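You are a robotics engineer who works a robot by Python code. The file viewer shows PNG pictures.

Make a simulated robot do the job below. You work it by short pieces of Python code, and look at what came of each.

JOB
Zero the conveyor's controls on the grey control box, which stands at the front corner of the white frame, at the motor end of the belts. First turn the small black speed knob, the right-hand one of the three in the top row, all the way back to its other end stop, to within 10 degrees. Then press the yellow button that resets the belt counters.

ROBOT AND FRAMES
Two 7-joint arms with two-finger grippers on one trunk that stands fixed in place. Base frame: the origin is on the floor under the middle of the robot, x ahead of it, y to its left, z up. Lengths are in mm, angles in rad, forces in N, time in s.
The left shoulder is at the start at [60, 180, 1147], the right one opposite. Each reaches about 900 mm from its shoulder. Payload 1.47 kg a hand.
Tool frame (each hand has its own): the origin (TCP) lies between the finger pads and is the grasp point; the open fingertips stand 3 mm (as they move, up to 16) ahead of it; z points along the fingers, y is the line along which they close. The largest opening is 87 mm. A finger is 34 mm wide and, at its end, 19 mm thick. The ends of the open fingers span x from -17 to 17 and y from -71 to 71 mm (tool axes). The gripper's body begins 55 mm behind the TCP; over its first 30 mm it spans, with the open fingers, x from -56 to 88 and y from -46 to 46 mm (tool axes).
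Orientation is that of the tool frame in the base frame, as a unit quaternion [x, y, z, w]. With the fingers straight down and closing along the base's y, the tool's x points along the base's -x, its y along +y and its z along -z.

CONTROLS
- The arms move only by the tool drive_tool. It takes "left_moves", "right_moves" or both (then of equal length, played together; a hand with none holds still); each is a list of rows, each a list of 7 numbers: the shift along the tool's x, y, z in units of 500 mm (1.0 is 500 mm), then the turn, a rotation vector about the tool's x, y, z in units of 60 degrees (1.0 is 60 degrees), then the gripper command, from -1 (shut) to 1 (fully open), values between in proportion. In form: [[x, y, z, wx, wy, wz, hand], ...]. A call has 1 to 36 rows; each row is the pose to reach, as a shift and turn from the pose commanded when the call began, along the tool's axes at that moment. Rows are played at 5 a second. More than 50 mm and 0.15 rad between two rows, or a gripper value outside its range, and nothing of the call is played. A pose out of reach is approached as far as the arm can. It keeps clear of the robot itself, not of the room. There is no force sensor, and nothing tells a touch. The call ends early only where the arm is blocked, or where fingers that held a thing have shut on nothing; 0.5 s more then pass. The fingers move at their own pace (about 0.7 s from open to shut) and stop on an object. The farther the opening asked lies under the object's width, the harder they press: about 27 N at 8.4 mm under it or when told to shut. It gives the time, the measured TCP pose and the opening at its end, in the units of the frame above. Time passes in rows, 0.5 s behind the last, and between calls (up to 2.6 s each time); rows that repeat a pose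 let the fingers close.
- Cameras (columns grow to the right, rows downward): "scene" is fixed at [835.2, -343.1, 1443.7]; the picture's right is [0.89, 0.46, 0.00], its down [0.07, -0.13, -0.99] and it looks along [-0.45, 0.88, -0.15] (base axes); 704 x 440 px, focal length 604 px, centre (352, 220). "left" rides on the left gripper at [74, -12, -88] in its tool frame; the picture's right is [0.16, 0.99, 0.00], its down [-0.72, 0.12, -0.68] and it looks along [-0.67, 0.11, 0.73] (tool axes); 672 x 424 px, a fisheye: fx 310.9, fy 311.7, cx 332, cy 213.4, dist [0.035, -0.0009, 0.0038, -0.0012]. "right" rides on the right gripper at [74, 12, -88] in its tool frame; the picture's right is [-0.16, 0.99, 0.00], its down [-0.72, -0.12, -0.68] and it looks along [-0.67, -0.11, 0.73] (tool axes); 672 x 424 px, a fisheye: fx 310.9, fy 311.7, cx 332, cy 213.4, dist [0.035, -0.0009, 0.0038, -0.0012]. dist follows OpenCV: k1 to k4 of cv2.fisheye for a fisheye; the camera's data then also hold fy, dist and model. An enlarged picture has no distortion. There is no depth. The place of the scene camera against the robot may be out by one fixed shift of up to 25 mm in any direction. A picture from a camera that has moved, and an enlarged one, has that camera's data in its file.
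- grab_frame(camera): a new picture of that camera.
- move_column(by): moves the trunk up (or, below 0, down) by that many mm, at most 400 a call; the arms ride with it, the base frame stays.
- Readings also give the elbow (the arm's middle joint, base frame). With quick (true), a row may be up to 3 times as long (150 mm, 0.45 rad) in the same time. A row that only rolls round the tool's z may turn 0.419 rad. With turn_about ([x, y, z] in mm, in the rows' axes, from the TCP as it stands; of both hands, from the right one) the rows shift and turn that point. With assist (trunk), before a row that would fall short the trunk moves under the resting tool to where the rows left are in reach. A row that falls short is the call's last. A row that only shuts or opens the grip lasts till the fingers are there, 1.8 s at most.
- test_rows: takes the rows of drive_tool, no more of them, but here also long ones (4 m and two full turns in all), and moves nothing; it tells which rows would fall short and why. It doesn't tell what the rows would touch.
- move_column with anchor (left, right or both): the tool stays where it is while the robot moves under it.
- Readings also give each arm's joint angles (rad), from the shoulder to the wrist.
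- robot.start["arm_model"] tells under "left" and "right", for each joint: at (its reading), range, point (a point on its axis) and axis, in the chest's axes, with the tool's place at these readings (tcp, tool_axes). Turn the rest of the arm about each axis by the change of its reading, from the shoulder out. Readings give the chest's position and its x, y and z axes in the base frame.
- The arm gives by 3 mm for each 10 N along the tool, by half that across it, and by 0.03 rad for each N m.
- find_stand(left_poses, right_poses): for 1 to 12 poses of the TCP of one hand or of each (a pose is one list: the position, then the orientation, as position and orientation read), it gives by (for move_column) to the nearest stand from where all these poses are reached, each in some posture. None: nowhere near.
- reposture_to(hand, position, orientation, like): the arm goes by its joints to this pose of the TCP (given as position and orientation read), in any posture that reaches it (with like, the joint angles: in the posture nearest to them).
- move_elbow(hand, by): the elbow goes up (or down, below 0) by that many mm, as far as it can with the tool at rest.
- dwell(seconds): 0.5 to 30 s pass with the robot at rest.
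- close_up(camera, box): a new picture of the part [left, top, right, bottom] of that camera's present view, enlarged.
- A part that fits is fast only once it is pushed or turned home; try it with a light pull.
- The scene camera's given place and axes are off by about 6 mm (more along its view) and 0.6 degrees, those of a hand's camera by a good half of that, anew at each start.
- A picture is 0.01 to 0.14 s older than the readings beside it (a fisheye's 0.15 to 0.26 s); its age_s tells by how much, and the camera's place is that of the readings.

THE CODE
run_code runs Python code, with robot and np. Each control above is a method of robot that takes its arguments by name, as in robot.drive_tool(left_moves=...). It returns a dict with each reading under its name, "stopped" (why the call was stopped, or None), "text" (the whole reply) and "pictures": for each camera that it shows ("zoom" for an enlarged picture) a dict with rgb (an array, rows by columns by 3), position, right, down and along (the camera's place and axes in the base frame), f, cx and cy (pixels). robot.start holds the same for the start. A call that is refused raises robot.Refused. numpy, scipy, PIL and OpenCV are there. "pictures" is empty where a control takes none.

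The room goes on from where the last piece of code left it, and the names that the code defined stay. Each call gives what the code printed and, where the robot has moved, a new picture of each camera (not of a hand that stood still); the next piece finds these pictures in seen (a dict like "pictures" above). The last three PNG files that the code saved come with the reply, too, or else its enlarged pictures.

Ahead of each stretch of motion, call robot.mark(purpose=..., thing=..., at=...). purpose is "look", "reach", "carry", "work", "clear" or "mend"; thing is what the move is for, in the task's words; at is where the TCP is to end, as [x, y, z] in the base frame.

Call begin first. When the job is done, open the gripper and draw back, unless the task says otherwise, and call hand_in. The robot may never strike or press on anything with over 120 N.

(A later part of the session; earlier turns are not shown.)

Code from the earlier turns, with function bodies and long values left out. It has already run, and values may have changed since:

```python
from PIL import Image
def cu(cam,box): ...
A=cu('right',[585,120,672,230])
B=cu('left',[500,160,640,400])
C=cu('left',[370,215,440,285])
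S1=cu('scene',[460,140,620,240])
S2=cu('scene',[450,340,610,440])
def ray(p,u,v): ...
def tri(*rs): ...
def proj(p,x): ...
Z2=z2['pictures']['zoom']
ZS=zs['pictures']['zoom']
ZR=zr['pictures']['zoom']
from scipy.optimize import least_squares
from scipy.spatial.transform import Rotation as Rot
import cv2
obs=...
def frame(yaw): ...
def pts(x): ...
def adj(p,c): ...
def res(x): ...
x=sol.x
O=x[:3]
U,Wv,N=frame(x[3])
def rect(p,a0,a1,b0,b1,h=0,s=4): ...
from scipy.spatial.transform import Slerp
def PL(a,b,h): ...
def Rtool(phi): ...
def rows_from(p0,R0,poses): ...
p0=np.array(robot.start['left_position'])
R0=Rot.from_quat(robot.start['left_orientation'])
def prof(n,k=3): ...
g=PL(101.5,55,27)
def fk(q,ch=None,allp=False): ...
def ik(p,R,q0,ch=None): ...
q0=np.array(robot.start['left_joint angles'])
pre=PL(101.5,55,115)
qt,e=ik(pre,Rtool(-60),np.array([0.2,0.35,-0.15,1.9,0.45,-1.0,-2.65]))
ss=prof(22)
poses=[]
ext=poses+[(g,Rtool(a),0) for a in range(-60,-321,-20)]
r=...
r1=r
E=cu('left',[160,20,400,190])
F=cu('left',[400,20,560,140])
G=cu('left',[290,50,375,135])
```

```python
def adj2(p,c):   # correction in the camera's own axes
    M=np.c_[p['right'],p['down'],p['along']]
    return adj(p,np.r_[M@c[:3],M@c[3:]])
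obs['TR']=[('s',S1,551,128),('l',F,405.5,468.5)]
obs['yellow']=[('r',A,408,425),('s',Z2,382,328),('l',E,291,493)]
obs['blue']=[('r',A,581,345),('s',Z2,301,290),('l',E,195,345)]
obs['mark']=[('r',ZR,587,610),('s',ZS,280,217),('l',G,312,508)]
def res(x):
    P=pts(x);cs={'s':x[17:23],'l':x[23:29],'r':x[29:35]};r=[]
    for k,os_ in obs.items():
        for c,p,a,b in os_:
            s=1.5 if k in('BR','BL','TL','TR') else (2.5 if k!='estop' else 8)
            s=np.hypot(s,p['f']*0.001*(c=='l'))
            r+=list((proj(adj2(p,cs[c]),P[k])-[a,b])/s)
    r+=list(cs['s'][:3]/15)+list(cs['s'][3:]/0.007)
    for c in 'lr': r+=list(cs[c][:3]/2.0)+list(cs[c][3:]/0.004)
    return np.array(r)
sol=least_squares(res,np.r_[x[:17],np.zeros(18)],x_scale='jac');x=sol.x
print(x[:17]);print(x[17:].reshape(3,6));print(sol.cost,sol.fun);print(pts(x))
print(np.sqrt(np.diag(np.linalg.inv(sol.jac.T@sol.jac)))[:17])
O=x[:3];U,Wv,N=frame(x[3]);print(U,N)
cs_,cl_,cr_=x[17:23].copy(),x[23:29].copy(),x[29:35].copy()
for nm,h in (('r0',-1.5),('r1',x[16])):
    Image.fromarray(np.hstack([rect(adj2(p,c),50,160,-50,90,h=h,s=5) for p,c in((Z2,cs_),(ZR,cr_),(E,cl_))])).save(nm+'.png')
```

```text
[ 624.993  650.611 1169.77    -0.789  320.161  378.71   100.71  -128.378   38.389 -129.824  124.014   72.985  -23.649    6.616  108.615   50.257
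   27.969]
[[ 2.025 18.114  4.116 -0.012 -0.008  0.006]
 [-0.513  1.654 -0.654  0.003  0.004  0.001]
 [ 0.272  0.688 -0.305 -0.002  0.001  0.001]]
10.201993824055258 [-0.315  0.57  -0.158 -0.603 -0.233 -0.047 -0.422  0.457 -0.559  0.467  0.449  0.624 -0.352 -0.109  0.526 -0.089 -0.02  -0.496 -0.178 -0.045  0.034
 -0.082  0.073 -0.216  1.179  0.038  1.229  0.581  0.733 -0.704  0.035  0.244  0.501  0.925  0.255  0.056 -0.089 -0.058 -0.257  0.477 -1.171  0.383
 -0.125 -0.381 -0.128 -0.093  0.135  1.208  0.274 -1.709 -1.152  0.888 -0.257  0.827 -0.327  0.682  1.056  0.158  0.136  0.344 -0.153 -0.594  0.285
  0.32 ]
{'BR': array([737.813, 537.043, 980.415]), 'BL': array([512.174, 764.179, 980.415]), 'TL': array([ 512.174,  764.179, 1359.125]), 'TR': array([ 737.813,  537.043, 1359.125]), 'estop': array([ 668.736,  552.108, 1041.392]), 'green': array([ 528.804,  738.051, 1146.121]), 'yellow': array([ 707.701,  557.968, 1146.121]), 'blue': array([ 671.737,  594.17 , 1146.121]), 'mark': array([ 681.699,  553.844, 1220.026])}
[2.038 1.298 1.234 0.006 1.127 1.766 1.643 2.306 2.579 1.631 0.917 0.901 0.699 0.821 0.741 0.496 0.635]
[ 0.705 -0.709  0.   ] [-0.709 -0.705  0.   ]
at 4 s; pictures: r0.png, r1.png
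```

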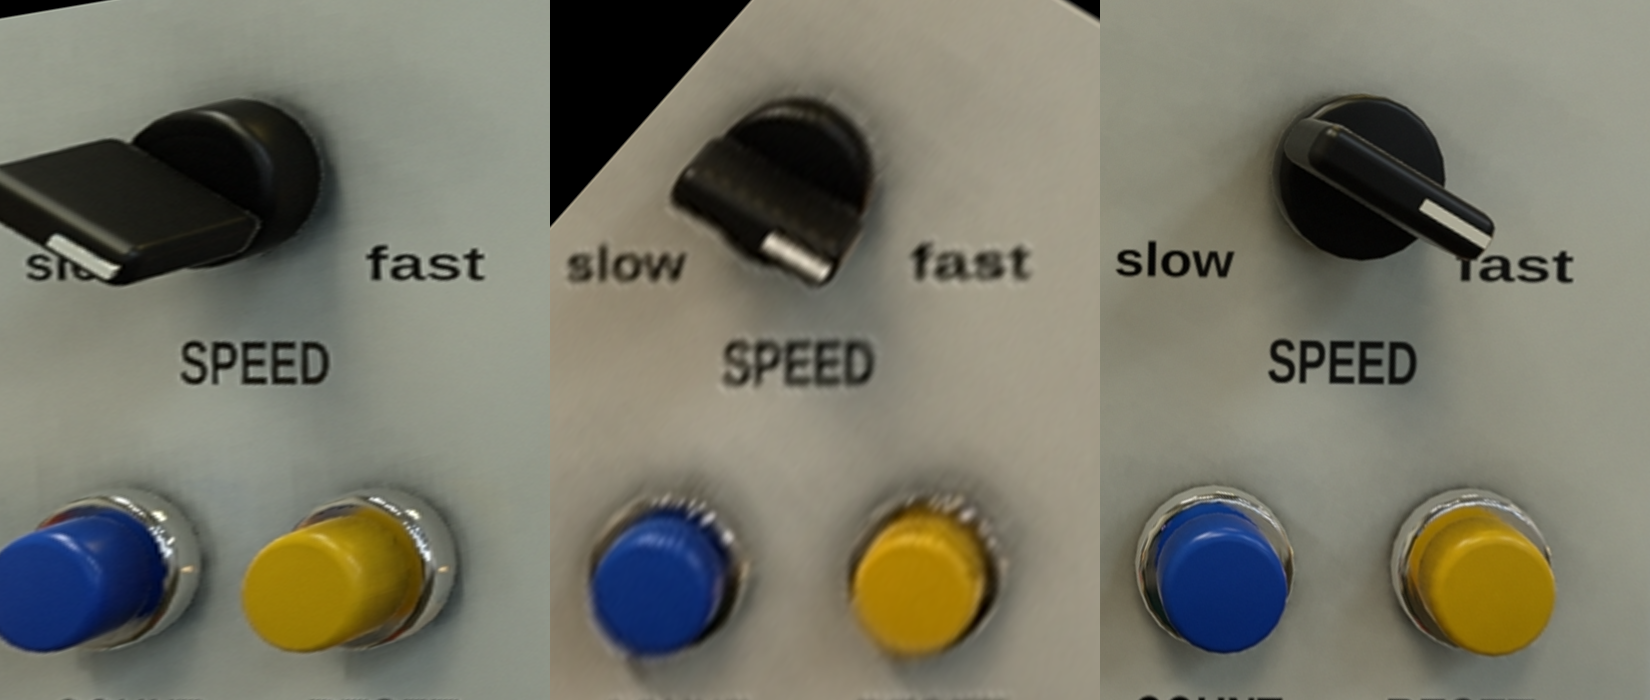

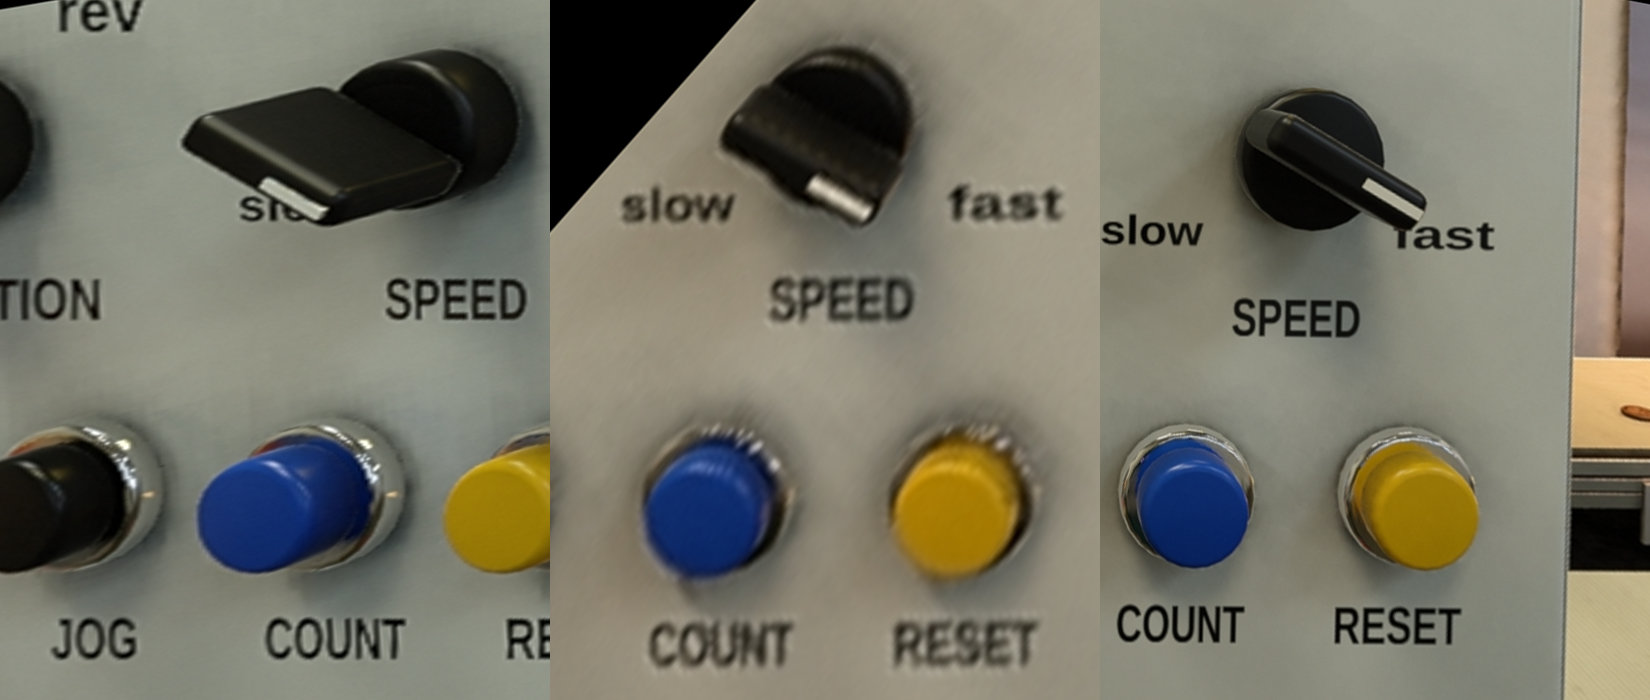

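```python
H1=cu('left',[110,130,290,310])
H2=cu('left',[400,170,560,330])
S3=cu('scene',[420,205,590,315])
```

```text
left [110, 130, 290, 310] 2.92 times; it has an f, cx and cy of its own 907.2 795.0 310.9 (672, 672, 3)
left [400, 170, 560, 330] 3.08 times; it has an f, cx and cy of its own 956.2 -213.3 190.2 (672, 672, 3)
scene [420, 205, 590, 315] 4.00 times; it has an f, cx and cy of its own 2417.8 -260.0 60.0 (440, 704, 3)
at 4 s; pictures: 027_zoom.png, 028_zoom.png, 029_zoom.png
```

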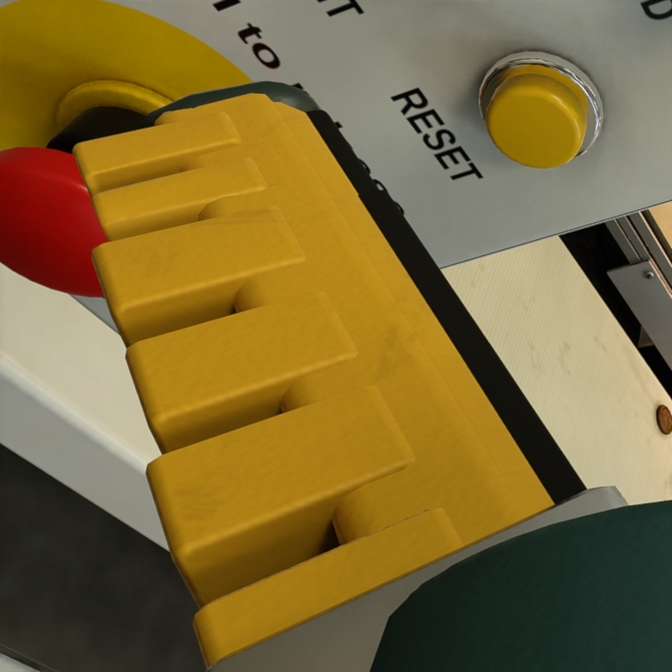

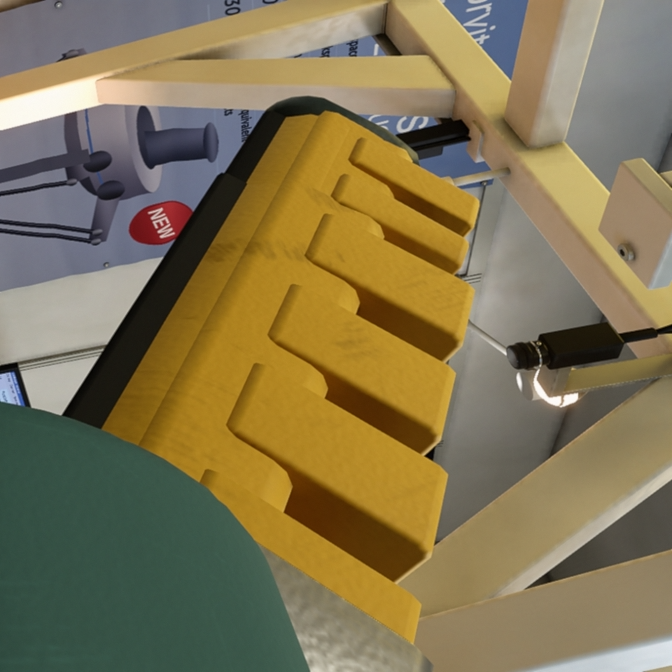

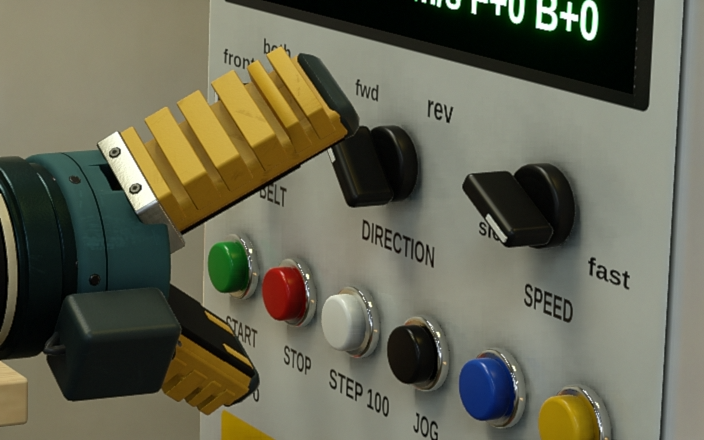

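```python
H3=cu('left',[20,0,200,170])
H4=cu('left',[130,0,530,200])
S4=cu('scene',[460,255,600,365])
```

```text
left [20, 0, 200, 170] 1.08 times; it has an f, cx and cy of its own 336.6 721.8 721.8 (672, 672, 3)
left [130, 0, 530, 200] 1.22 times; it has an f, cx and cy of its own 379.8 340.4 523.4 (672, 672, 3)
scene [460, 255, 600, 365] 4.00 times; it has an f, cx and cy of its own 2417.8 -360.0 -140.0 (440, 704, 3)
at 4 s; pictures: 030_zoom.png, 031_zoom.png, 032_zoom.png
```

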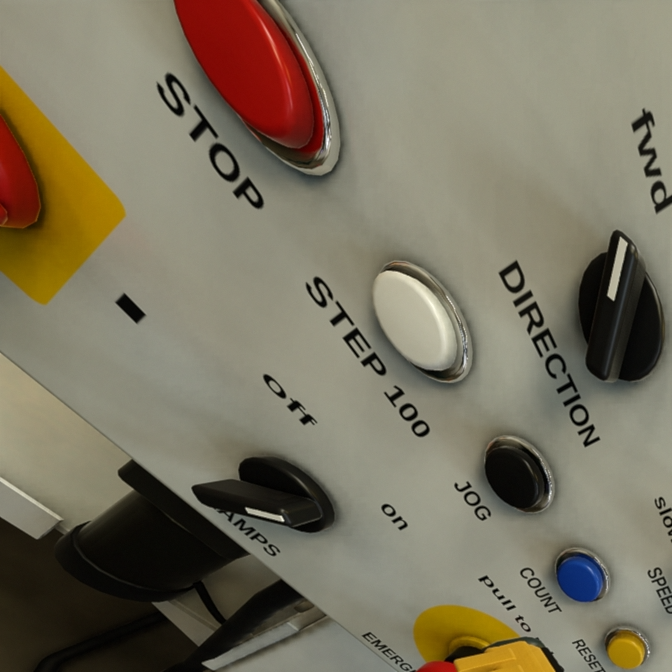

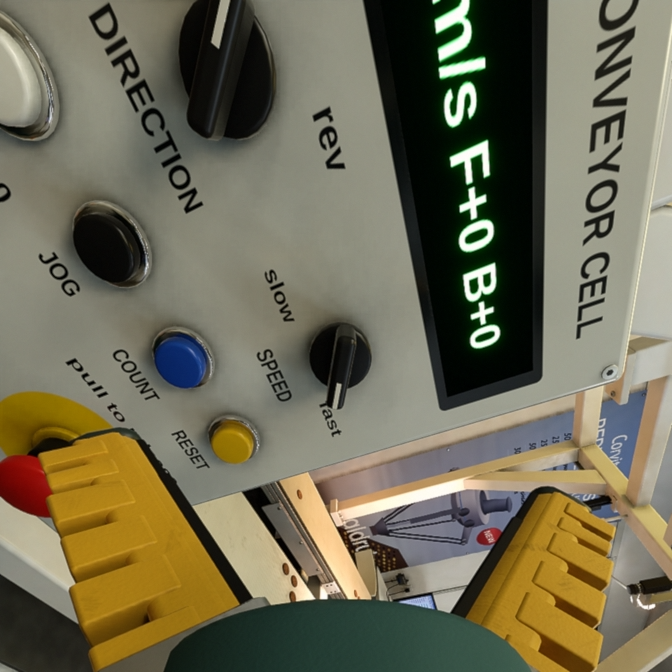

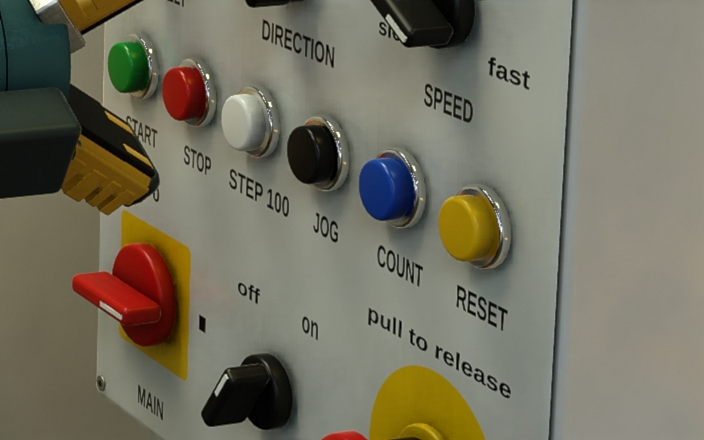

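```python
def onplane(p,u,v,h):
    o,d=ray(p,u,v);t=(h-(o-O)@N)/(d@N);X=o+t*d-O;return np.array([X@U,X@Wv])
labs={'DIR':(S4,298,43),'SPEED':(S4,448,103),'fast':(S4,516,74),'STOP':(S4,198,160),'STEP':(S4,259,193),'JOG':(S4,326,228),'COUNT':(S4,400,266),'RESET':(S4,482,308),'off':(S4,249,292),'on':(S4,310,327),'pull':(S4,388,322),'release':(S4,472,370),'CELL':(S1,465,157),'VEYOR':(S1,385,145),'Hald':(S1,107,111),'front':(S1,74,352),'both':(S1,115,340),'back':(S1,158,378),'rev':(S1,295,408),'ESTOP':(S2,485,335),'EMER':(S2,385,268),'LAMPS':(S2,264,166)}
views={'E':(E,'l',1),'F':(F,'l',1),'H3':(H3,'l',1),'H4':(H4,'l',1),'B':(B,'l',0),'C':(C,'l',0),'A':(A,'r',0),'ZR':(ZR,'r',0)}
gray=lambda i:cv2.cvtColor(i,cv2.COLOR_RGB2GRAY).astype('f4')
def match_labels(views,h=-2.5):
    out=[]
    for k,(p,u,v) in labs.items():
        a,b=onplane(adj2(p,cs_),u,v,h);T=gray(rect(adj2(p,cs_),a-11,a+11,b-6,b+6,h,8))
        for vn,(q,c,vi) in views.items():
            qa=adj2(q,{'l':cl_,'r':cr_}[c]);uv=proj(qa,PL(a,b,h))
            if not(10<uv[0]<662 and 10<uv[1]<662):continue
            I=gray(rect(qa,a-18,a+18,b-13,b+13,h,8));m=cv2.matchTemplate(I,T,cv2.TM_CCOEFF_NORMED);_,mx,_,lc=cv2.minMaxLoc(m)
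            da,db=lc[0]/8-7,7-lc[1]/8
            if mx>0.8:
                out.append((k,q,c,vi,proj(qa,PL(a+da,b+db,h))));print(k,vn,round(a,1),round(b,1),da,db,round(mx,2))
    return out
LM=match_labels(views)
S5=cu('scene',[440,210,520,270])
```

```text
DIR H3 -1.9 17.0 -1.5 1.75 0.96
DIR H4 -1.9 17.0 -1.5 1.75 0.96
SPEED E 99.8 17.1 -0.75 0.25 0.97
SPEED H4 99.8 17.1 -0.875 0.25 0.98
SPEED A 99.8 17.1 -0.125 0.25 0.97
SPEED ZR 99.8 17.1 -0.25 0.0 0.9
fast E 138.2 37.5 -0.375 -0.25 0.96
fast H4 138.2 37.5 -0.5 -0.25 0.96
fast A 138.2 37.5 0.25 0.75 0.98
fast ZR 138.2 37.5 0.0 0.375 0.86
STOP H3 -78.5 -54.5 -4.0 2.0 0.94
STEP H3 -27.5 -55.1 -3.125 1.5 0.96
JOG H3 23.5 -55.1 -2.625 1.0 0.96
JOG H4 23.5 -55.1 -2.625 1.0 0.96
JOG ZR 23.5 -55.1 -0.5 -1.125 0.9
COUNT E 74.6 -54.9 -2.375 0.625 0.95
COUNT H3 74.6 -54.9 -2.625 0.5 0.96
COUNT H4 74.6 -54.9 -2.5 0.625 0.96
COUNT A 74.6 -54.9 0.125 -0.5 0.97
COUNT ZR 74.6 -54.9 -0.125 -0.875 0.84
RESET E 125.8 -54.6 -2.625 0.125 0.97
RESET H3 125.8 -54.6 -2.875 0.125 0.93
RESET H4 125.8 -54.6 -2.875 0.125 0.96
RESET A 125.8 -54.6 0.5 -0.125 0.98
off H3 -32.7 -101.3 -3.875 1.375 0.97
off ZR -32.7 -101.3 -0.75 -1.875 0.87
on H3 14.8 -100.7 -3.5 1.125 0.97
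on A 14.8 -100.7 -0.125 -1.125 0.98
on ZR 14.8 -100.7 -0.5 -1.75 0.82
pull E 68.5 -79.9 -3.0 0.75 0.89
pull H3 68.5 -79.9 -3.125 0.75 0.98
pull H4 68.5 -79.9 -3.125 0.75 0.98
pull A 68.5 -79.9 0.25 -0.75 0.98
pull ZR 68.5 -79.9 0.0 -1.25 0.92
release A 121.8 -80.2 0.625 -0.375 0.98
CELL F 115.2 176.5 3.25 2.0 0.96
CELL H4 115.2 176.5 3.125 2.0 0.97
VEYOR H4 71.8 177.1 2.75 3.125 0.97
Hald B -116.8 176.4 2.5 -0.125 0.99
front B -138.8 73.1 2.75 -0.75 0.98
both B -105.2 83.3 2.75 -0.625 0.98
back B -70.8 73.0 2.875 -0.5 0.98
rev H4 24.6 77.4 0.0 2.125 0.97
ESTOP C 130.5 -185.8 3.125 0.25 0.83
ESTOP A 130.5 -185.8 1.25 -1.0 0.98
EMER H3 72.2 -188.2 -5.5 2.0 0.93
EMER C 72.2 -188.2 3.25 0.0 0.97
EMER A 72.2 -188.2 0.75 -1.375 0.97
LAMPS A -9.1 -183.0 0.0 -1.875 0.96
scene [440, 210, 520, 270] 7.33 times; it has an f, cx and cy of its own 4432.6 -586.7 73.3 (440, 704, 3)
at 4 s; pictures: 033_zoom.png
```

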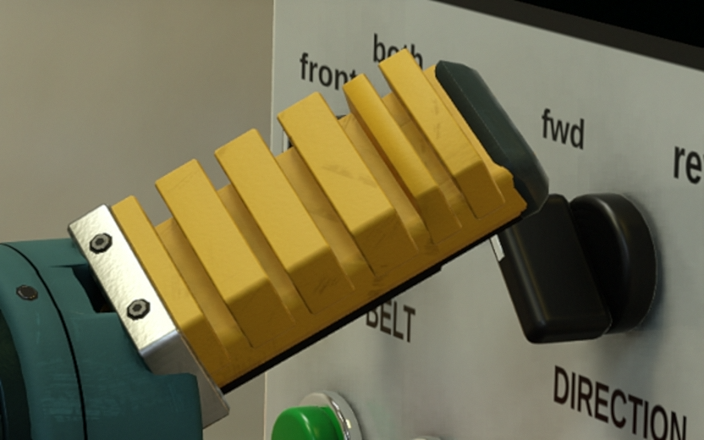

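```python
ribL=[(180,565),(150,465),(158,421),(128,349),(120,318),(94,251),(108,232),(93,197),(86,172),(74,146)]
ribR=[(430,553),(446,474),(440,432),(453,371),(458,343),(473,286),(460,268),(468,240),(470,224),(478,200)]
ribS=[(155,182),(195,159),(215,152),(255,129),(278,116),(318,92),(343,86),(363,74),(379,64),(405,49)]
cam_t=np.array([74,-12,-88.])
def toolpose(rr): return np.array(rr['left_position']),Rot.from_quat(rr['left_orientation'])
tp1=toolpose(r1)
print('cam in tool',tp1[1].inv().apply(E['position']-tp1[0]),tp1[1].inv().apply([E['right'],E['down'],E['along']]))
lk=list(labs)
def viewidx(p): return 1 if np.linalg.norm(p['position']-E['position'])<3 else 0
def unpack(y):
    return y[:17],{'s':y[17:23],'l':y[23:29],'r':y[29:35]},y[35:47].reshape(2,6),y[47],y[48:78].reshape(10,3),y[78:].reshape(-1,2)
def cam(p,c,cs,dv):
    q=adj2(p,cs[c])
    return adj(q,dv[viewidx(p)]) if c=='l' else q
def res2(y,sp=1.0,sr=0.004):
    xx,cs,dv,h,ribs,L=unpack(y);P=pts(xx);r=[]
    for k,os_ in obs.items():
        for c,p,a,b in os_:
            s=1.5 if k in('BR','BL','TL','TR') else (2.5 if k!='estop' else 10)
            r+=list((proj(cam(p,c,cs,dv),P[k])-[a,b])/s)
    u,w,n=frame(xx[3]);LP={k:xx[:3]+L[i,0]*u+L[i,1]*w+h*n for i,k in enumerate(lk)}
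    for k,(p,a,b) in labs.items(): r+=list((proj(cam(p,'s',cs,dv),LP[k])-[a,b])/0.7)
    for k,q,c,vi,uv in LM: r+=list((proj(cam(q,c,cs,dv),LP[k])-uv)/1.0)
    for i in range(10):
        Xp=tp1[0]+tp1[1].apply(ribs[i]);Xm=tp1[0]+tp1[1].apply(ribs[i]*[1,-1,1])
        r+=list((proj(adj2(H1,cs['l']),Xm)-ribL[i])/4)+list((proj(adj2(H2,cs['l']),Xp)-ribR[i])/4)
        Xt=E['position']+dv[1,:3]+Rot.from_rotvec(dv[1,3:]).apply(Xp-E['position'])
        r+=list((proj(adj2(S5,cs['s']),Xt)-ribS[i])/3)
    r+=list(cs['s'][:3]/15)+list(cs['s'][3:]/0.008)
    for c in 'lr': r+=list(cs[c][:3]/2.5)+list(cs[c][3:]/0.005)
    for d in dv: r+=list(d[:3]/sp)+list(d[3:]/sr)
    return np.array(r)
rib0=np.array([[17,50+2.5*i,-70+6*i] for i in range(10)],float)
y0=np.r_[x,np.zeros(12),-2.5,rib0.ravel(),np.ravel([onplane(adj2(p,cs_),u,v,-2.5) for p,u,v in labs.values()])]
sol2=least_squares(res2,y0,x_scale='jac');xx,cs,dv,hp,ribs,L=unpack(sol2.x)
print(sol2.cost,len(sol2.fun),len(y0));print(xx,cs,dv,hp,ribs,sep='\n');print(pts(xx));print(np.round(sol2.fun,1))
print(np.sqrt(np.diag(np.linalg.inv(sol2.jac.T@sol2.jac)))[:48])
```

```text
cam in tool [ 73.333 -13.02  -89.18 ] [[ 0.16   0.987  0.   ]
 [-0.725  0.118 -0.679]
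 [-0.67   0.108  0.734]]
29.334196571214875 278 122
[ 622.495  651.706 1170.372   -0.786  319.92   379.699  100.487 -128.886   38.421 -127.979  126.663   76.031  -22.216    9.089  110.62    50.921
   29.496]
{'s': array([ 2.103, 14.193,  4.024, -0.014, -0.01 ,  0.008]), 'l': array([ 0.001,  0.227, -1.924, -0.001,  0.007,  0.001]), 'r': array([2.654, 0.532, 1.104, 0.002, 0.002, 0.003])}
[[-0.607 -0.2    0.392 -0.     0.005 -0.002]
 [ 0.356 -0.202 -0.254 -0.017 -0.005 -0.001]]
-0.7347441316659961
[[ 16.342  44.01  -58.179]
 [ 16.568  49.143 -51.153]
 [ 16.795  50.416 -47.411]
 [ 16.512  55.817 -40.598]
 [ 16.085  58.56  -36.9  ]
 [ 16.558  63.899 -29.886]
 [ 15.217  65.548 -25.852]
 [ 15.85   68.291 -22.175]
 [ 16.022  70.295 -19.285]
 [ 15.81   73.736 -15.053]]
{'BR': array([735.57 , 538.564, 980.523]), 'BL': array([509.42 , 764.849, 980.523]), 'TL': array([ 509.42 ,  764.849, 1360.222]), 'TR': array([ 735.57 ,  538.564, 1360.222]), 'estop': array([ 666.353,  553.47 , 1041.486]), 'green': array([ 525.598,  735.803, 1148.156]), 'yellow': array([ 705.604,  555.69 , 1148.156]), 'blue': array([ 669.812,  591.503, 1148.156]), 'mark': array([ 679.829,  552.612, 1221.293])}
[-0.5 -0.2 -0.6  0.2  0.1  0.   0.   0.2 -0.8 -0.  -0.5  0.4  0.2 -0.2  0.1  0.3 -0.2 -0.9 -0.1 -0.3 -0.   0.1  0.1 -0.1  0.2  0.1  0.2 -0.2  0.1
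 -0.2 -0.3  0.   0.1  0.3 -0.7  0.4 -0.3 -0.2 -0.1 -0.7 -0.9  0.4 -0.2  0.3  0.2 -0.2 -0.1  0.3 -0.3  0.2 -0.3  0.4 -0.4  0.2 -0.1  0.1 -0.1  0.1
 -0.1 -0.  -0.4 -0.1  0.   0.1 -0.  -0.2 -0.1 -0.1  0.1  0.2  0.7  0.1  0.2 -0.3 -0.2 -0.2  0.1  0.1  0.1  0.2  0.2  0.2  0.   0.1  0.4 -0.   0.5
 -0.4 -0.  -0.2  0.2 -0.1  0.2 -0.1  0.3 -0.6  0.3 -0.1 -0.4  0.1 -0.   0.2  0.6 -0.   0.4  0.2 -0.  -0.4  0.1  0.2  0.3 -0.1  0.2 -0.1  0.  -0.1
  0.  -0.1 -0.1  0.3 -0.3  0.1  0.3  0.3 -0.   0.3  0.2  0.1  0.1  0.3 -0.2  0.6  0.1  0.6  0.1  0.6  0.6 -0.1  0.  -0.2 -0.1  0.3 -0.2 -0.1 -0.2
 -0.1  0.1  0.4 -0.3  0.5  0.   0.4  0.   0.5  0.5 -0.   0.3  0.3  0.2  0.1 -0.1 -0.4 -0.1  0.1 -0.5 -0.2 -0.2 -0.2  0.2  0.2  0.2  0.3  0.4  0.3
  0.2 -0.1  0.  -0.2  0.3 -0.2 -0.2  1.1  0.2 -0.4  0.   0.  -0.3 -0.2  0.2 -0.8  0.   1.   0.1 -0.   0.3  0.1  0.2  0.1  0.1 -0.3 -0.  -0.1 -0.3
  0.2 -0.1 -0.4  0.4 -0.1  0.2  0.4  0.1 -0.5 -0.2 -0.5 -0.3  0.4 -0.1  0.2  0.2 -0.6 -0.2  0.8 -0.1 -0.4 -0.6 -0.6 -0.7  0.3 -0.2  0.4  0.  -0.3
 -0.3  0.5 -0.1 -0.4  0.2  0.3  0.1 -0.2 -0.  -0.3 -0.  -0.1 -0.2  0.2 -0.1 -0.3  0.1  0.9  0.3 -1.8 -1.3  1.   0.   0.1 -0.8 -0.2  1.5  0.2  1.1
  0.2  0.4  0.4  0.5  0.6 -0.6 -0.2  0.4 -0.   1.2 -0.5  0.4 -0.2 -0.3 -4.4 -1.2 -0.2]
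[2.158 2.012 1.486 0.004 1.434 1.701 1.917 2.785 3.111 1.543 0.812 0.649 0.488 0.684 0.651 0.439 0.535 3.389 1.79  3.75  0.001 0.003 0.001 0.4
 1.468 1.905 0.003 0.002 0.001 1.991 1.869 1.953 0.002 0.003 0.003 0.924 0.93  0.946 0.003 0.003 0.003 0.916 0.943 0.954 0.002 0.002 0.003 0.304]
at 4 s; pictures: none, as the robot has not moved
```

```python
sol2=least_squares(res2,sol2.x,x_scale='jac',kwargs=dict(sp=1.5,sr=0.008));xx,cs,dv,hp,ribs,L=unpack(sol2.x)
print(sol2.cost);print(xx,cs,dv,hp,ribs[[0,-1]],sep='\n')
O=xx[:3].copy();U,Wv,N=frame(xx[3]);cs_,cl_,cr_=cs['s'].copy(),cs['l'].copy(),cs['r'].copy()
print(dict(zip(lk,L.round(1))))
ka=L[lk.index('SPEED'),0];kb=xx[15]+(xx[14]-ka)*np.tan(np.radians(30));print(ka,kb)
def draw_knob(p,q,phi,ka,kb):
    im=p['rgb'].copy();t=np.linspace(0,2*np.pi,40)
    for h in(hp,7):
        for a in t: cv2.circle(im,tuple(np.round(proj(q,PL(ka+16*np.cos(a),kb+16*np.sin(a),h))).astype(int)),1,(255,0,0),-1)
    s,c=np.sin(np.radians(phi)),np.cos(np.radians(phi))
    for h in (7,29):
        pp=[proj(q,PL(ka+l*s+w*c,kb+l*c-w*s,h)) for l,w in((17,4),(17,-4),(-17,-4),(-17,4))]
        cv2.polylines(im,[np.round(pp).astype('i4')],True,(0,255,0),1)
    return im
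Image.fromarray(draw_knob(G,cam(G,'l',cs,dv),120,ka,kb)).save('k1.png')
Image.fromarray(draw_knob(ZS,cam(ZS,'s',cs,dv),120,ka,kb)).save('k2.png')
Rd=Rot.from_rotvec(dv[1,3:])
def toread(X): return E['position']+Rd.inv().apply(X-E['position']-dv[1,:3])
print(toread(PL(ka,kb,29)),Rd.inv().apply([U,Wv,N]))
print('in tool',tp1[1].inv().apply(toread(PL(ka,kb,29))-tp1[0]),tp1[1].inv().apply(Rd.inv().apply(-N)))
```

```text
19.217073509909433
[ 623.234  650.872 1169.822   -0.788  320.093  380.428  100.557 -129.07    38.439 -128.107  126.796   76.115  -22.192    9.139  110.664   51.093
   29.571]
{'s': array([-0.534, 13.92 ,  2.028, -0.015, -0.008,  0.008]), 'l': array([ 0.201,  0.704, -1.829, -0.001,  0.005,  0.002]), 'r': array([1.912, 0.834, 0.792, 0.002, 0.001, 0.003])}
[[-0.887 -0.198  0.73  -0.001  0.006 -0.002]
 [ 0.375 -0.414 -0.584 -0.02  -0.007 -0.003]]
-0.7211332027690196
[[ 15.93   43.983 -58.426]
 [ 15.292  73.839 -15.171]]
{'DIR': array([ 0.5, 17.8]), 'SPEED': array([102.,  18.]), 'fast': array([140.4,  38.5]), 'STOP': array([-76.2, -54. ]), 'STEP': array([-25.1, -54.4]), 'JOG': array([ 25.8, -54.4]), 'COUNT': array([ 76.9, -54. ]), 'RESET': array([127.9, -53.7]), 'off': array([ -30.3, -100.7]), 'on': array([  17.1, -100. ]), 'pull': array([ 70.7, -79.1]), 'release': array([124. , -79.4]), 'CELL': array([117.8, 177.7]), 'VEYOR': array([ 74.4, 178.3]), 'Hald': array([-113.7,  177.2]), 'front': array([-135.8,   73.8]), 'both': array([-102.2,   84. ]), 'back': array([-67.9,  73.8]), 'rev': array([27.2, 78.4]), 'ESTOP': array([ 132.6, -185.2]), 'EMER': array([  74.4, -187.5]), 'LAMPS': array([  -7. , -182.6])}
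102.01240031588172 56.08847288738195
[ 673.879  559.53  1226.73 ] [[ 0.708 -0.706 -0.019]
 [ 0.007 -0.02   1.   ]
 [-0.706 -0.708 -0.009]]
in tool [ 4.851 -0.608 86.726] [0.014 0.003 1.   ]
at 4 s; pictures: k1.png, k2.png
```

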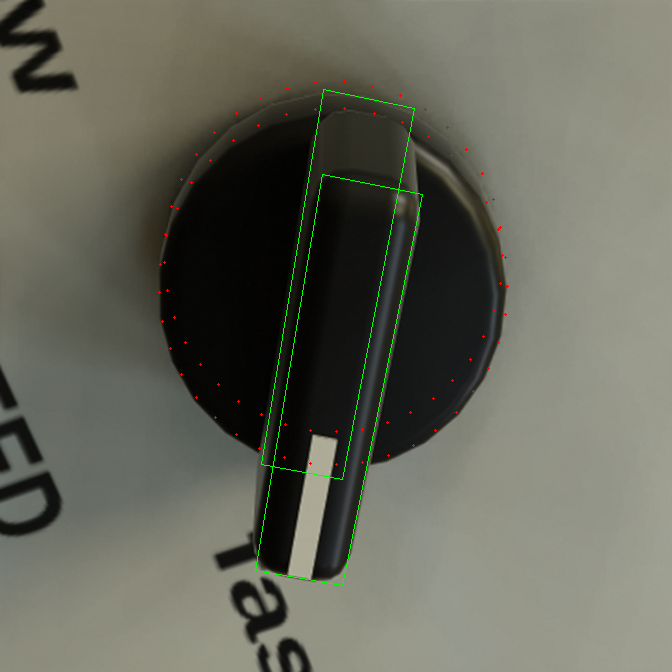

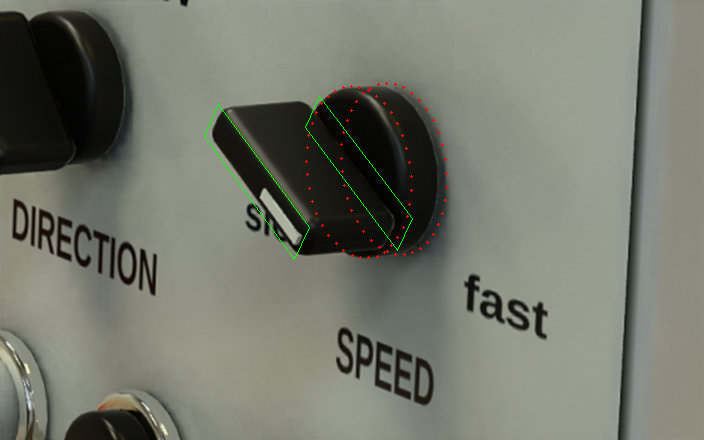

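```python
def gcmd(w): return w/87*2-1
tgt=toread(PL(ka,kb,28));Rt=Rd.inv()*Rtool(-60)
sl=Slerp([0,1],Rot.concatenate([tp1[1],Rt]))
ss=[0.08,0.25,0.46,0.66,0.82,0.93,0.985,1.0]
ws=[70,52,36,26,26,26,26,26]
poses=[(tp1[0]+(tgt-tp1[0])*s,sl(s),gcmd(w)) for s,w in zip(ss,ws)]
rows=rows_from(*tp1,poses);print(np.array(rows))
robot.mark(purpose='reach',thing='small black speed knob',at=[float(v) for v in tgt])
r2=robot.drive_tool(left_moves=rows);print(r2['text']);print(tgt,Rt.as_quat())
G2=cu('left',[250,110,400,260])
S6=cu('scene',[490,215,590,300])
```

```text
[[ 0.001 -0.     0.014 -0.     0.001  0.002  0.609]
 [ 0.002 -0.     0.044 -0.001  0.003  0.005  0.195]
 [ 0.004 -0.001  0.081 -0.001  0.006  0.009 -0.172]
 [ 0.006 -0.001  0.116 -0.002  0.009  0.013 -0.402]
 [ 0.008 -0.001  0.144 -0.002  0.011  0.016 -0.402]
 [ 0.009 -0.001  0.163 -0.002  0.013  0.018 -0.402]
 [ 0.01  -0.001  0.173 -0.003  0.013  0.019 -0.402]
 [ 0.01  -0.001  0.175 -0.003  0.013  0.019 -0.402]]
time: 6.0
left_position: [673.3, 560.2, 1225.5]
left_orientation: [0.435, 0.555, 0.704, 0.084]
left_grip_width: 27.1
left_joint angles: [0.246, 0.522, -0.218, 1.599, 0.464, -0.824, -2.665]
left_elbow: [264.4, 338.5, 1407.7]
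right_position: [465.8, 13.7, 1361.6]
right_orientation: [-0.001, 1.0, 0.0, 0.0]
right_grip_width: 86.5
right_joint angles: [-0.661, 0.408, 0.017, 1.283, -0.279, 1.672, 0.681]
right_elbow: [201.7, -184.3, 1486.0]
left joints allow a turn about the tool's z of: [3.316, -6.283]
trunk travel left (down, up): [-146.0, 84.0]
chest position: [30.3, -0.1, 1146.0]
chest axes: [[1.0, 0.0, 0.0], [0.0, 1.0, 0.0], [0.0, 0.0, 1.0]]
[ 674.585  560.238 1226.739] [0.434 0.555 0.705 0.086]
left [250, 110, 400, 260] 4.25 times; it has an f, cx and cy of its own 1321.7 368.3 466.0 (672, 672, 3)
scene [490, 215, 590, 300] 5.18 times; it has an f, cx and cy of its own 3128.9 -621.2 25.9 (440, 704, 3)
at 6 s; pictures: scene, left, 035_zoom.png, 036_zoom.png
```

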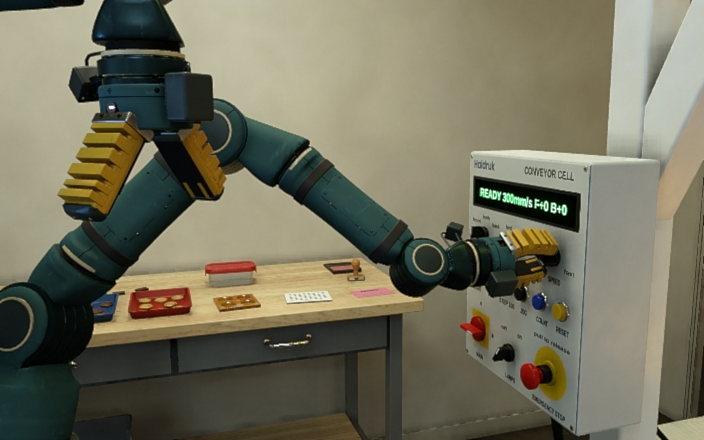

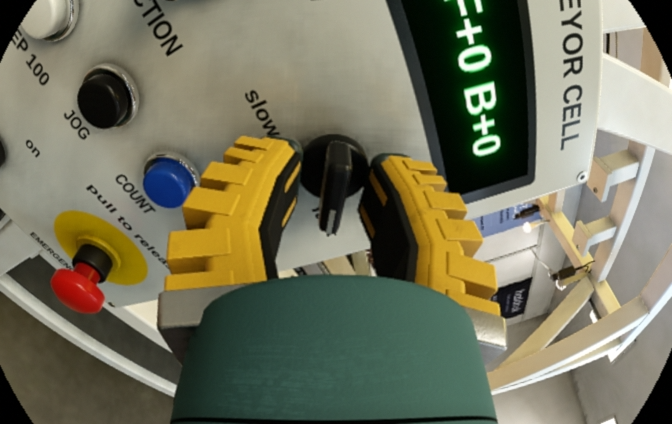

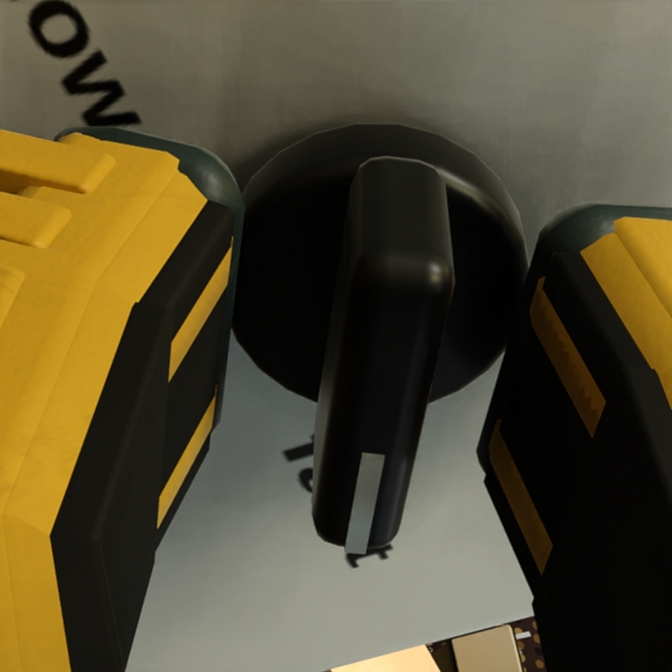

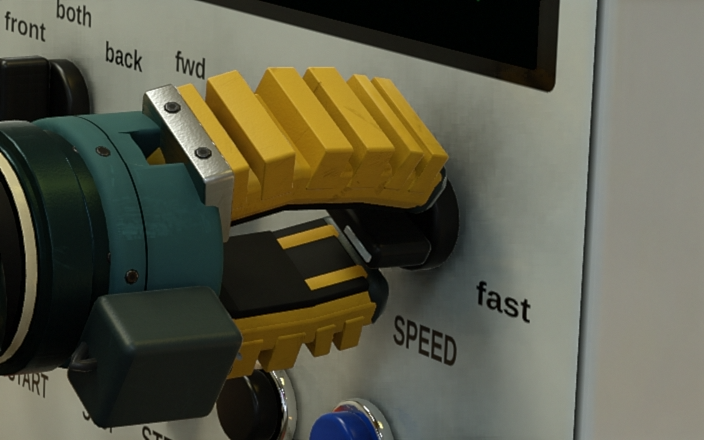

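```python
tp2=toolpose(r2)
def cam_true(p,extra=np.zeros(6)):
    q=adj2(p,cl_);q=adj(q,np.r_[0,0,0,dv[1,3:]])
    q['position']=E['position']+dv[1,:3]+Rd.apply(q['position']-E['position'])
    return adj(q,extra)
W2=cu('left',[130,0,540,260])
def locate(ps,extra=np.zeros(6),thr=0.8,S=8):
    ms=[]
    for k,(p,u,v) in labs.items():
        a,b=L[lk.index(k)];T=gray(rect(adj2(p,cs_),a-11,a+11,b-6,b+6,hp,8))
        for q in ps:
            qa=cam_true(q,extra);uv=proj(qa,PL(a,b,hp))
            if not(5<uv[0]<667 and 5<uv[1]<667) or (PL(a,b,hp)-qa['position'])@qa['along']<10:continue
            I=gray(rect(qa,a-11-S,a+11+S,b-6-S,b+6+S,hp,8));m=cv2.matchTemplate(I,T,cv2.TM_CCOEFF_NORMED);_,mx,_,lc=cv2.minMaxLoc(m)
            da,db=lc[0]/8-S,S-lc[1]/8
            if mx>thr: ms.append((q,PL(a,b,hp),proj(qa,PL(a+da,b+db,hp))));print(k,da,db,round(mx,2))
    return ms
ms=locate([W2])
q=cam_true(G2)
im=draw_knob(G2,q,120,ka,kb)
qq=adj2(G2,cl_)
for z in (0,8,16):
    for sy in(-1,1):
        pp=[proj(qq,tp2[0]+tp2[1].apply([xv,sy*13.5,z])) for xv in(-17,0,17)]
        cv2.polylines(im,[np.round(pp).astype('i4')],False,(0,255,255),1);cv2.circle(im,tuple(np.round(pp[1]).astype(int)),3,(0,255,255),-1)
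Image.fromarray(im).save('k1.png')
print('in tool',tp2[1].inv().apply(toread(PL(ka,kb,29))-tp2[0]))
rows=[[0,0,0,0,0,-a/60,-1] for a in np.linspace(0,250,20)]
print(robot.test_rows(left_moves=rows)['text'])
```

```text
left [130, 0, 540, 260] 1.18 times; it has an f, cx and cy of its own 367.1 329.1 479.2 (672, 672, 3)
COUNT 5.625 -0.625 0.95
release 6.25 -0.625 0.87
rev 3.75 -2.375 0.96
in tool [-0.115  1.51  -0.059]
every row is in reach
at 6 s; pictures: scene, k1.png
```

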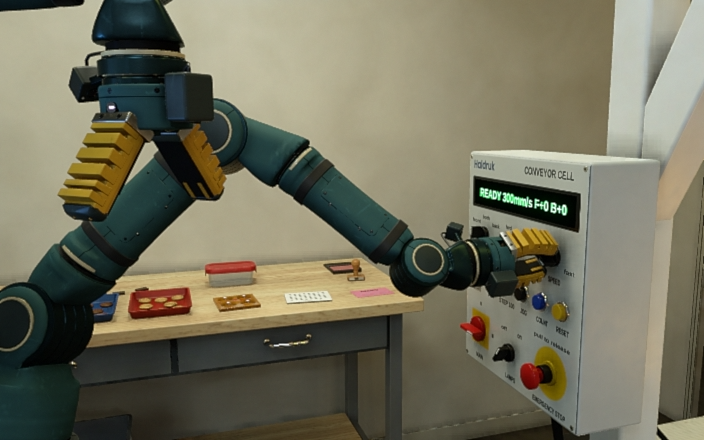

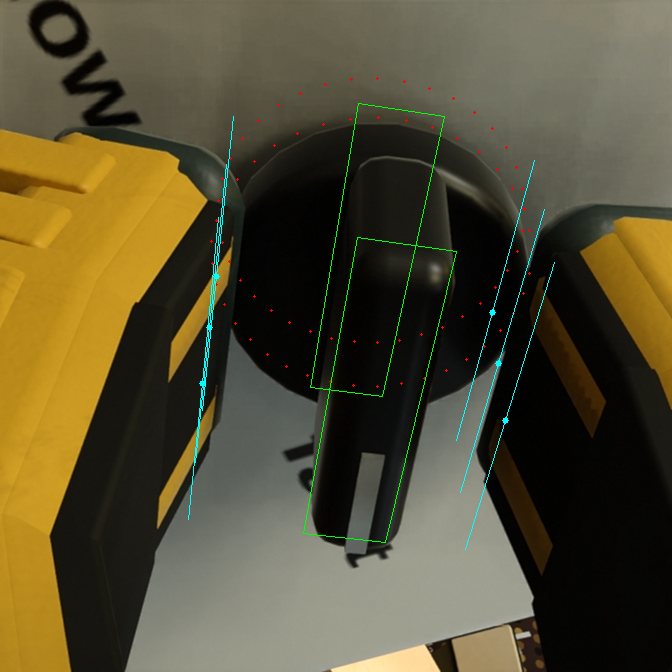

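```python
print('cam in tool',tp2[1].inv().apply(G2['position']-tp2[0]),tp2[1].inv().apply([G2['right'],G2['down'],G2['along']]))
W3=cu('left',[20,60,200,260]);W4=cu('left',[480,20,620,220]);W5=cu('left',[100,0,340,150])
labs2=dict(labs)
ms=locate([W2,W3,W4,W5],S=10)
```

```text
cam in tool [ 73.618 -11.651 -87.047] [[ 0.16   0.987 -0.   ]
 [-0.722  0.117 -0.682]
 [-0.673  0.109  0.731]]
left [20, 60, 200, 260] 1.81 times; it has an f, cx and cy of its own 562.1 925.9 501.2 (672, 672, 3)
left [480, 20, 620, 220] 2.07 times; it has an f, cx and cy of its own 643.6 -316.5 653.4 (672, 672, 3)
left [100, 0, 340, 150] 1.92 times; it has an f, cx and cy of its own 597.4 654.0 697.3 (672, 672, 3)
DIR 5.5 -1.5 0.93
JOG 6.25 -0.75 0.95
COUNT 5.625 -0.625 0.95
COUNT 5.75 -0.5 0.95
on 7.125 -0.875 0.97
pull 6.375 -0.625 0.97
release 6.25 -0.625 0.87
release 6.375 -0.5 0.91
CELL -0.25 -3.375 0.94
VEYOR 0.625 -4.375 0.94
rev 3.75 -2.375 0.96
rev 3.75 -2.375 0.95
EMER 8.625 -2.375 0.95
at 6 s; pictures: 041_zoom.png, 042_zoom.png, 043_zoom.png
```

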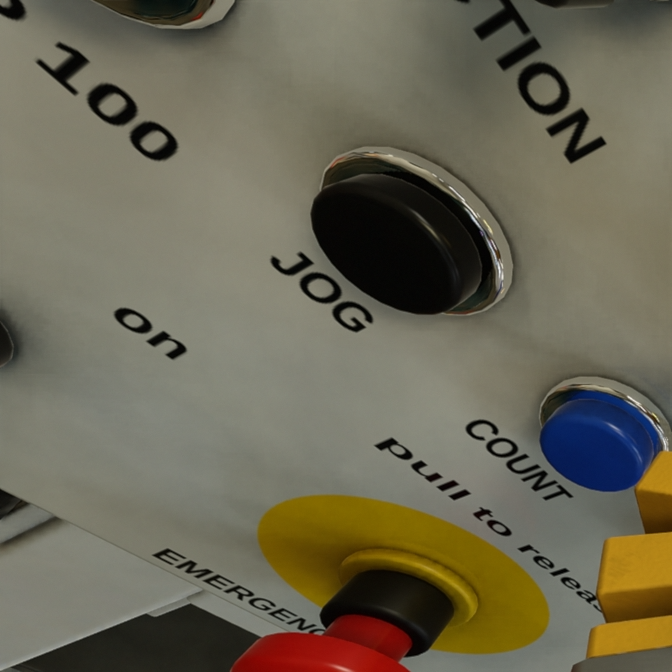

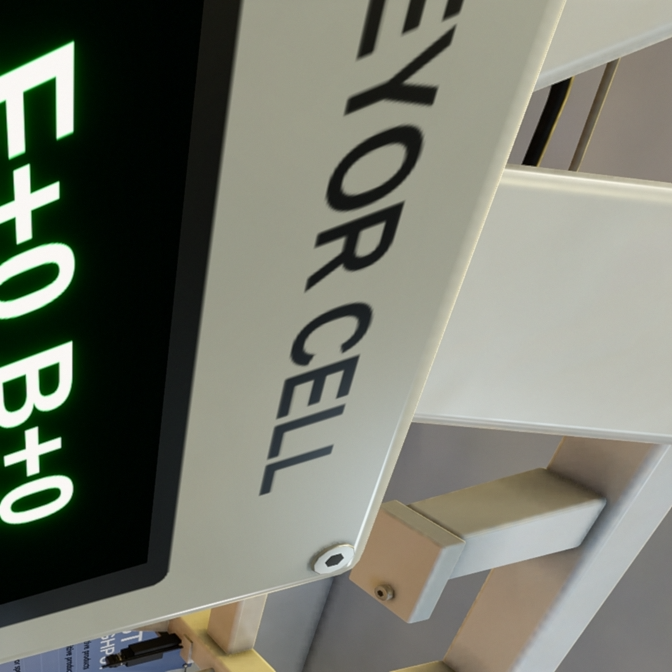

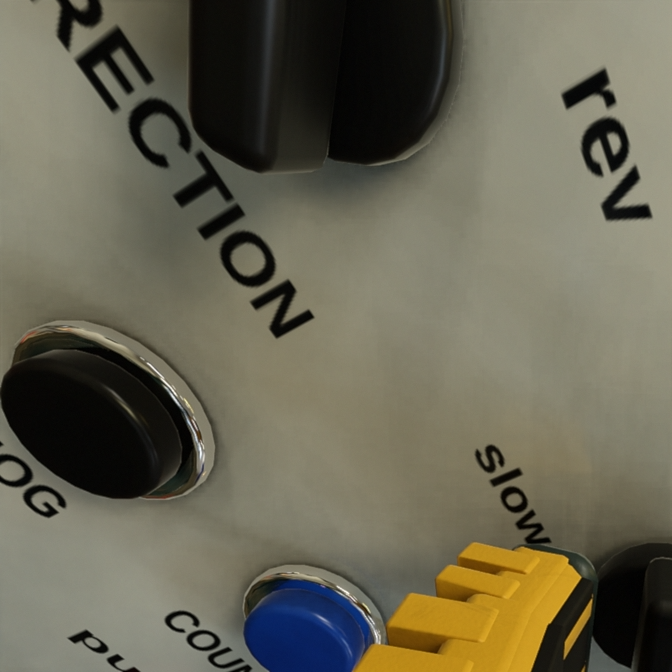

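```python
def pnp(ms):
    f=lambda e:np.r_[np.ravel([proj(cam_true(q,e),X)-uv for q,X,uv in ms]),e[:3]/10,e[3:]/0.05]
    s=least_squares(f,np.zeros(6));return s.x,np.abs(s.fun[:-6]).max()
e2,m=pnp(ms);print(e2,m)
qc=cam_true(G2,e2)
Mc=lambda p:np.c_[p['right'],p['down'],p['along']]
# hand-eye from view 1 (fitted with the fingers), and nominal
qe=adj2(E,cl_);HE1=(tp1[1].inv().apply(qe['position']-tp1[0]),tp1[1].inv()*Rot.from_matrix(Mc(qe)))
HE0=(np.array([74,-12,-88.]),Rot.from_matrix(np.array([[0.16,0.987,0],[-0.7235,0.1175,-0.6805],[-0.6715,0.1085,0.7325]]).T))
print(HE1[0],HE1[1].as_matrix().T)
def tool_from_cam(qc,HE):
    R=Rot.from_matrix(Mc(qc))*HE[1].inv();return qc['position']-R.apply(HE[0]),R
for HE in(HE0,HE1):
    p,R=tool_from_cam(qc,HE)
    print(p,R.as_quat(),'knob top in tool',R.inv().apply(PL(ka,kb,29)-p),R.inv().apply(-N),(R.inv()*Rtool(-60)).as_rotvec())
Image.fromarray(draw_knob(G2,qc,120,ka,kb)).save('k1.png')
S7=cu('scene',[515,230,575,285])
qs=adj2(S7,cs_);im=draw_knob(S7,qs,120,ka,kb)
for z in (0,16):
    for sy in(-1,1):
        pp=[proj(qs,p+R.apply([xv,sy*13.5,z])) for xv in(-17,0,17)]
        cv2.polylines(im,[np.round(pp).astype('i4')],False,(0,255,255),1)
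Image.fromarray(np.vstack([im,S7['rgb']])).save('k2.png')
```

```text
[-3.746 -0.586  1.242  0.02   0.005  0.012] 0.7378446245547821
[ 74.08  -12.936 -91.001] [[ 0.162  0.987 -0.005]
 [-0.724  0.115 -0.68 ]
 [-0.67   0.114  0.734]]
[ 669.55   558.994 1226.665] [0.432 0.555 0.706 0.084] knob top in tool [-4.045  1.52   2.965] [-0.013 -0.006  1.   ] [ 0.006 -0.013 -0.02 ]
[ 671.901  560.768 1226.857] [0.433 0.556 0.705 0.083] knob top in tool [-3.761  1.172  0.05 ] [-0.011 -0.001  1.   ] [ 0.001 -0.011 -0.021]
scene [515, 230, 575, 285] 8.00 times; it has an f, cx and cy of its own 4835.6 -1192.0 -80.0 (440, 704, 3)
at 6 s; pictures: k1.png, k2.png
```

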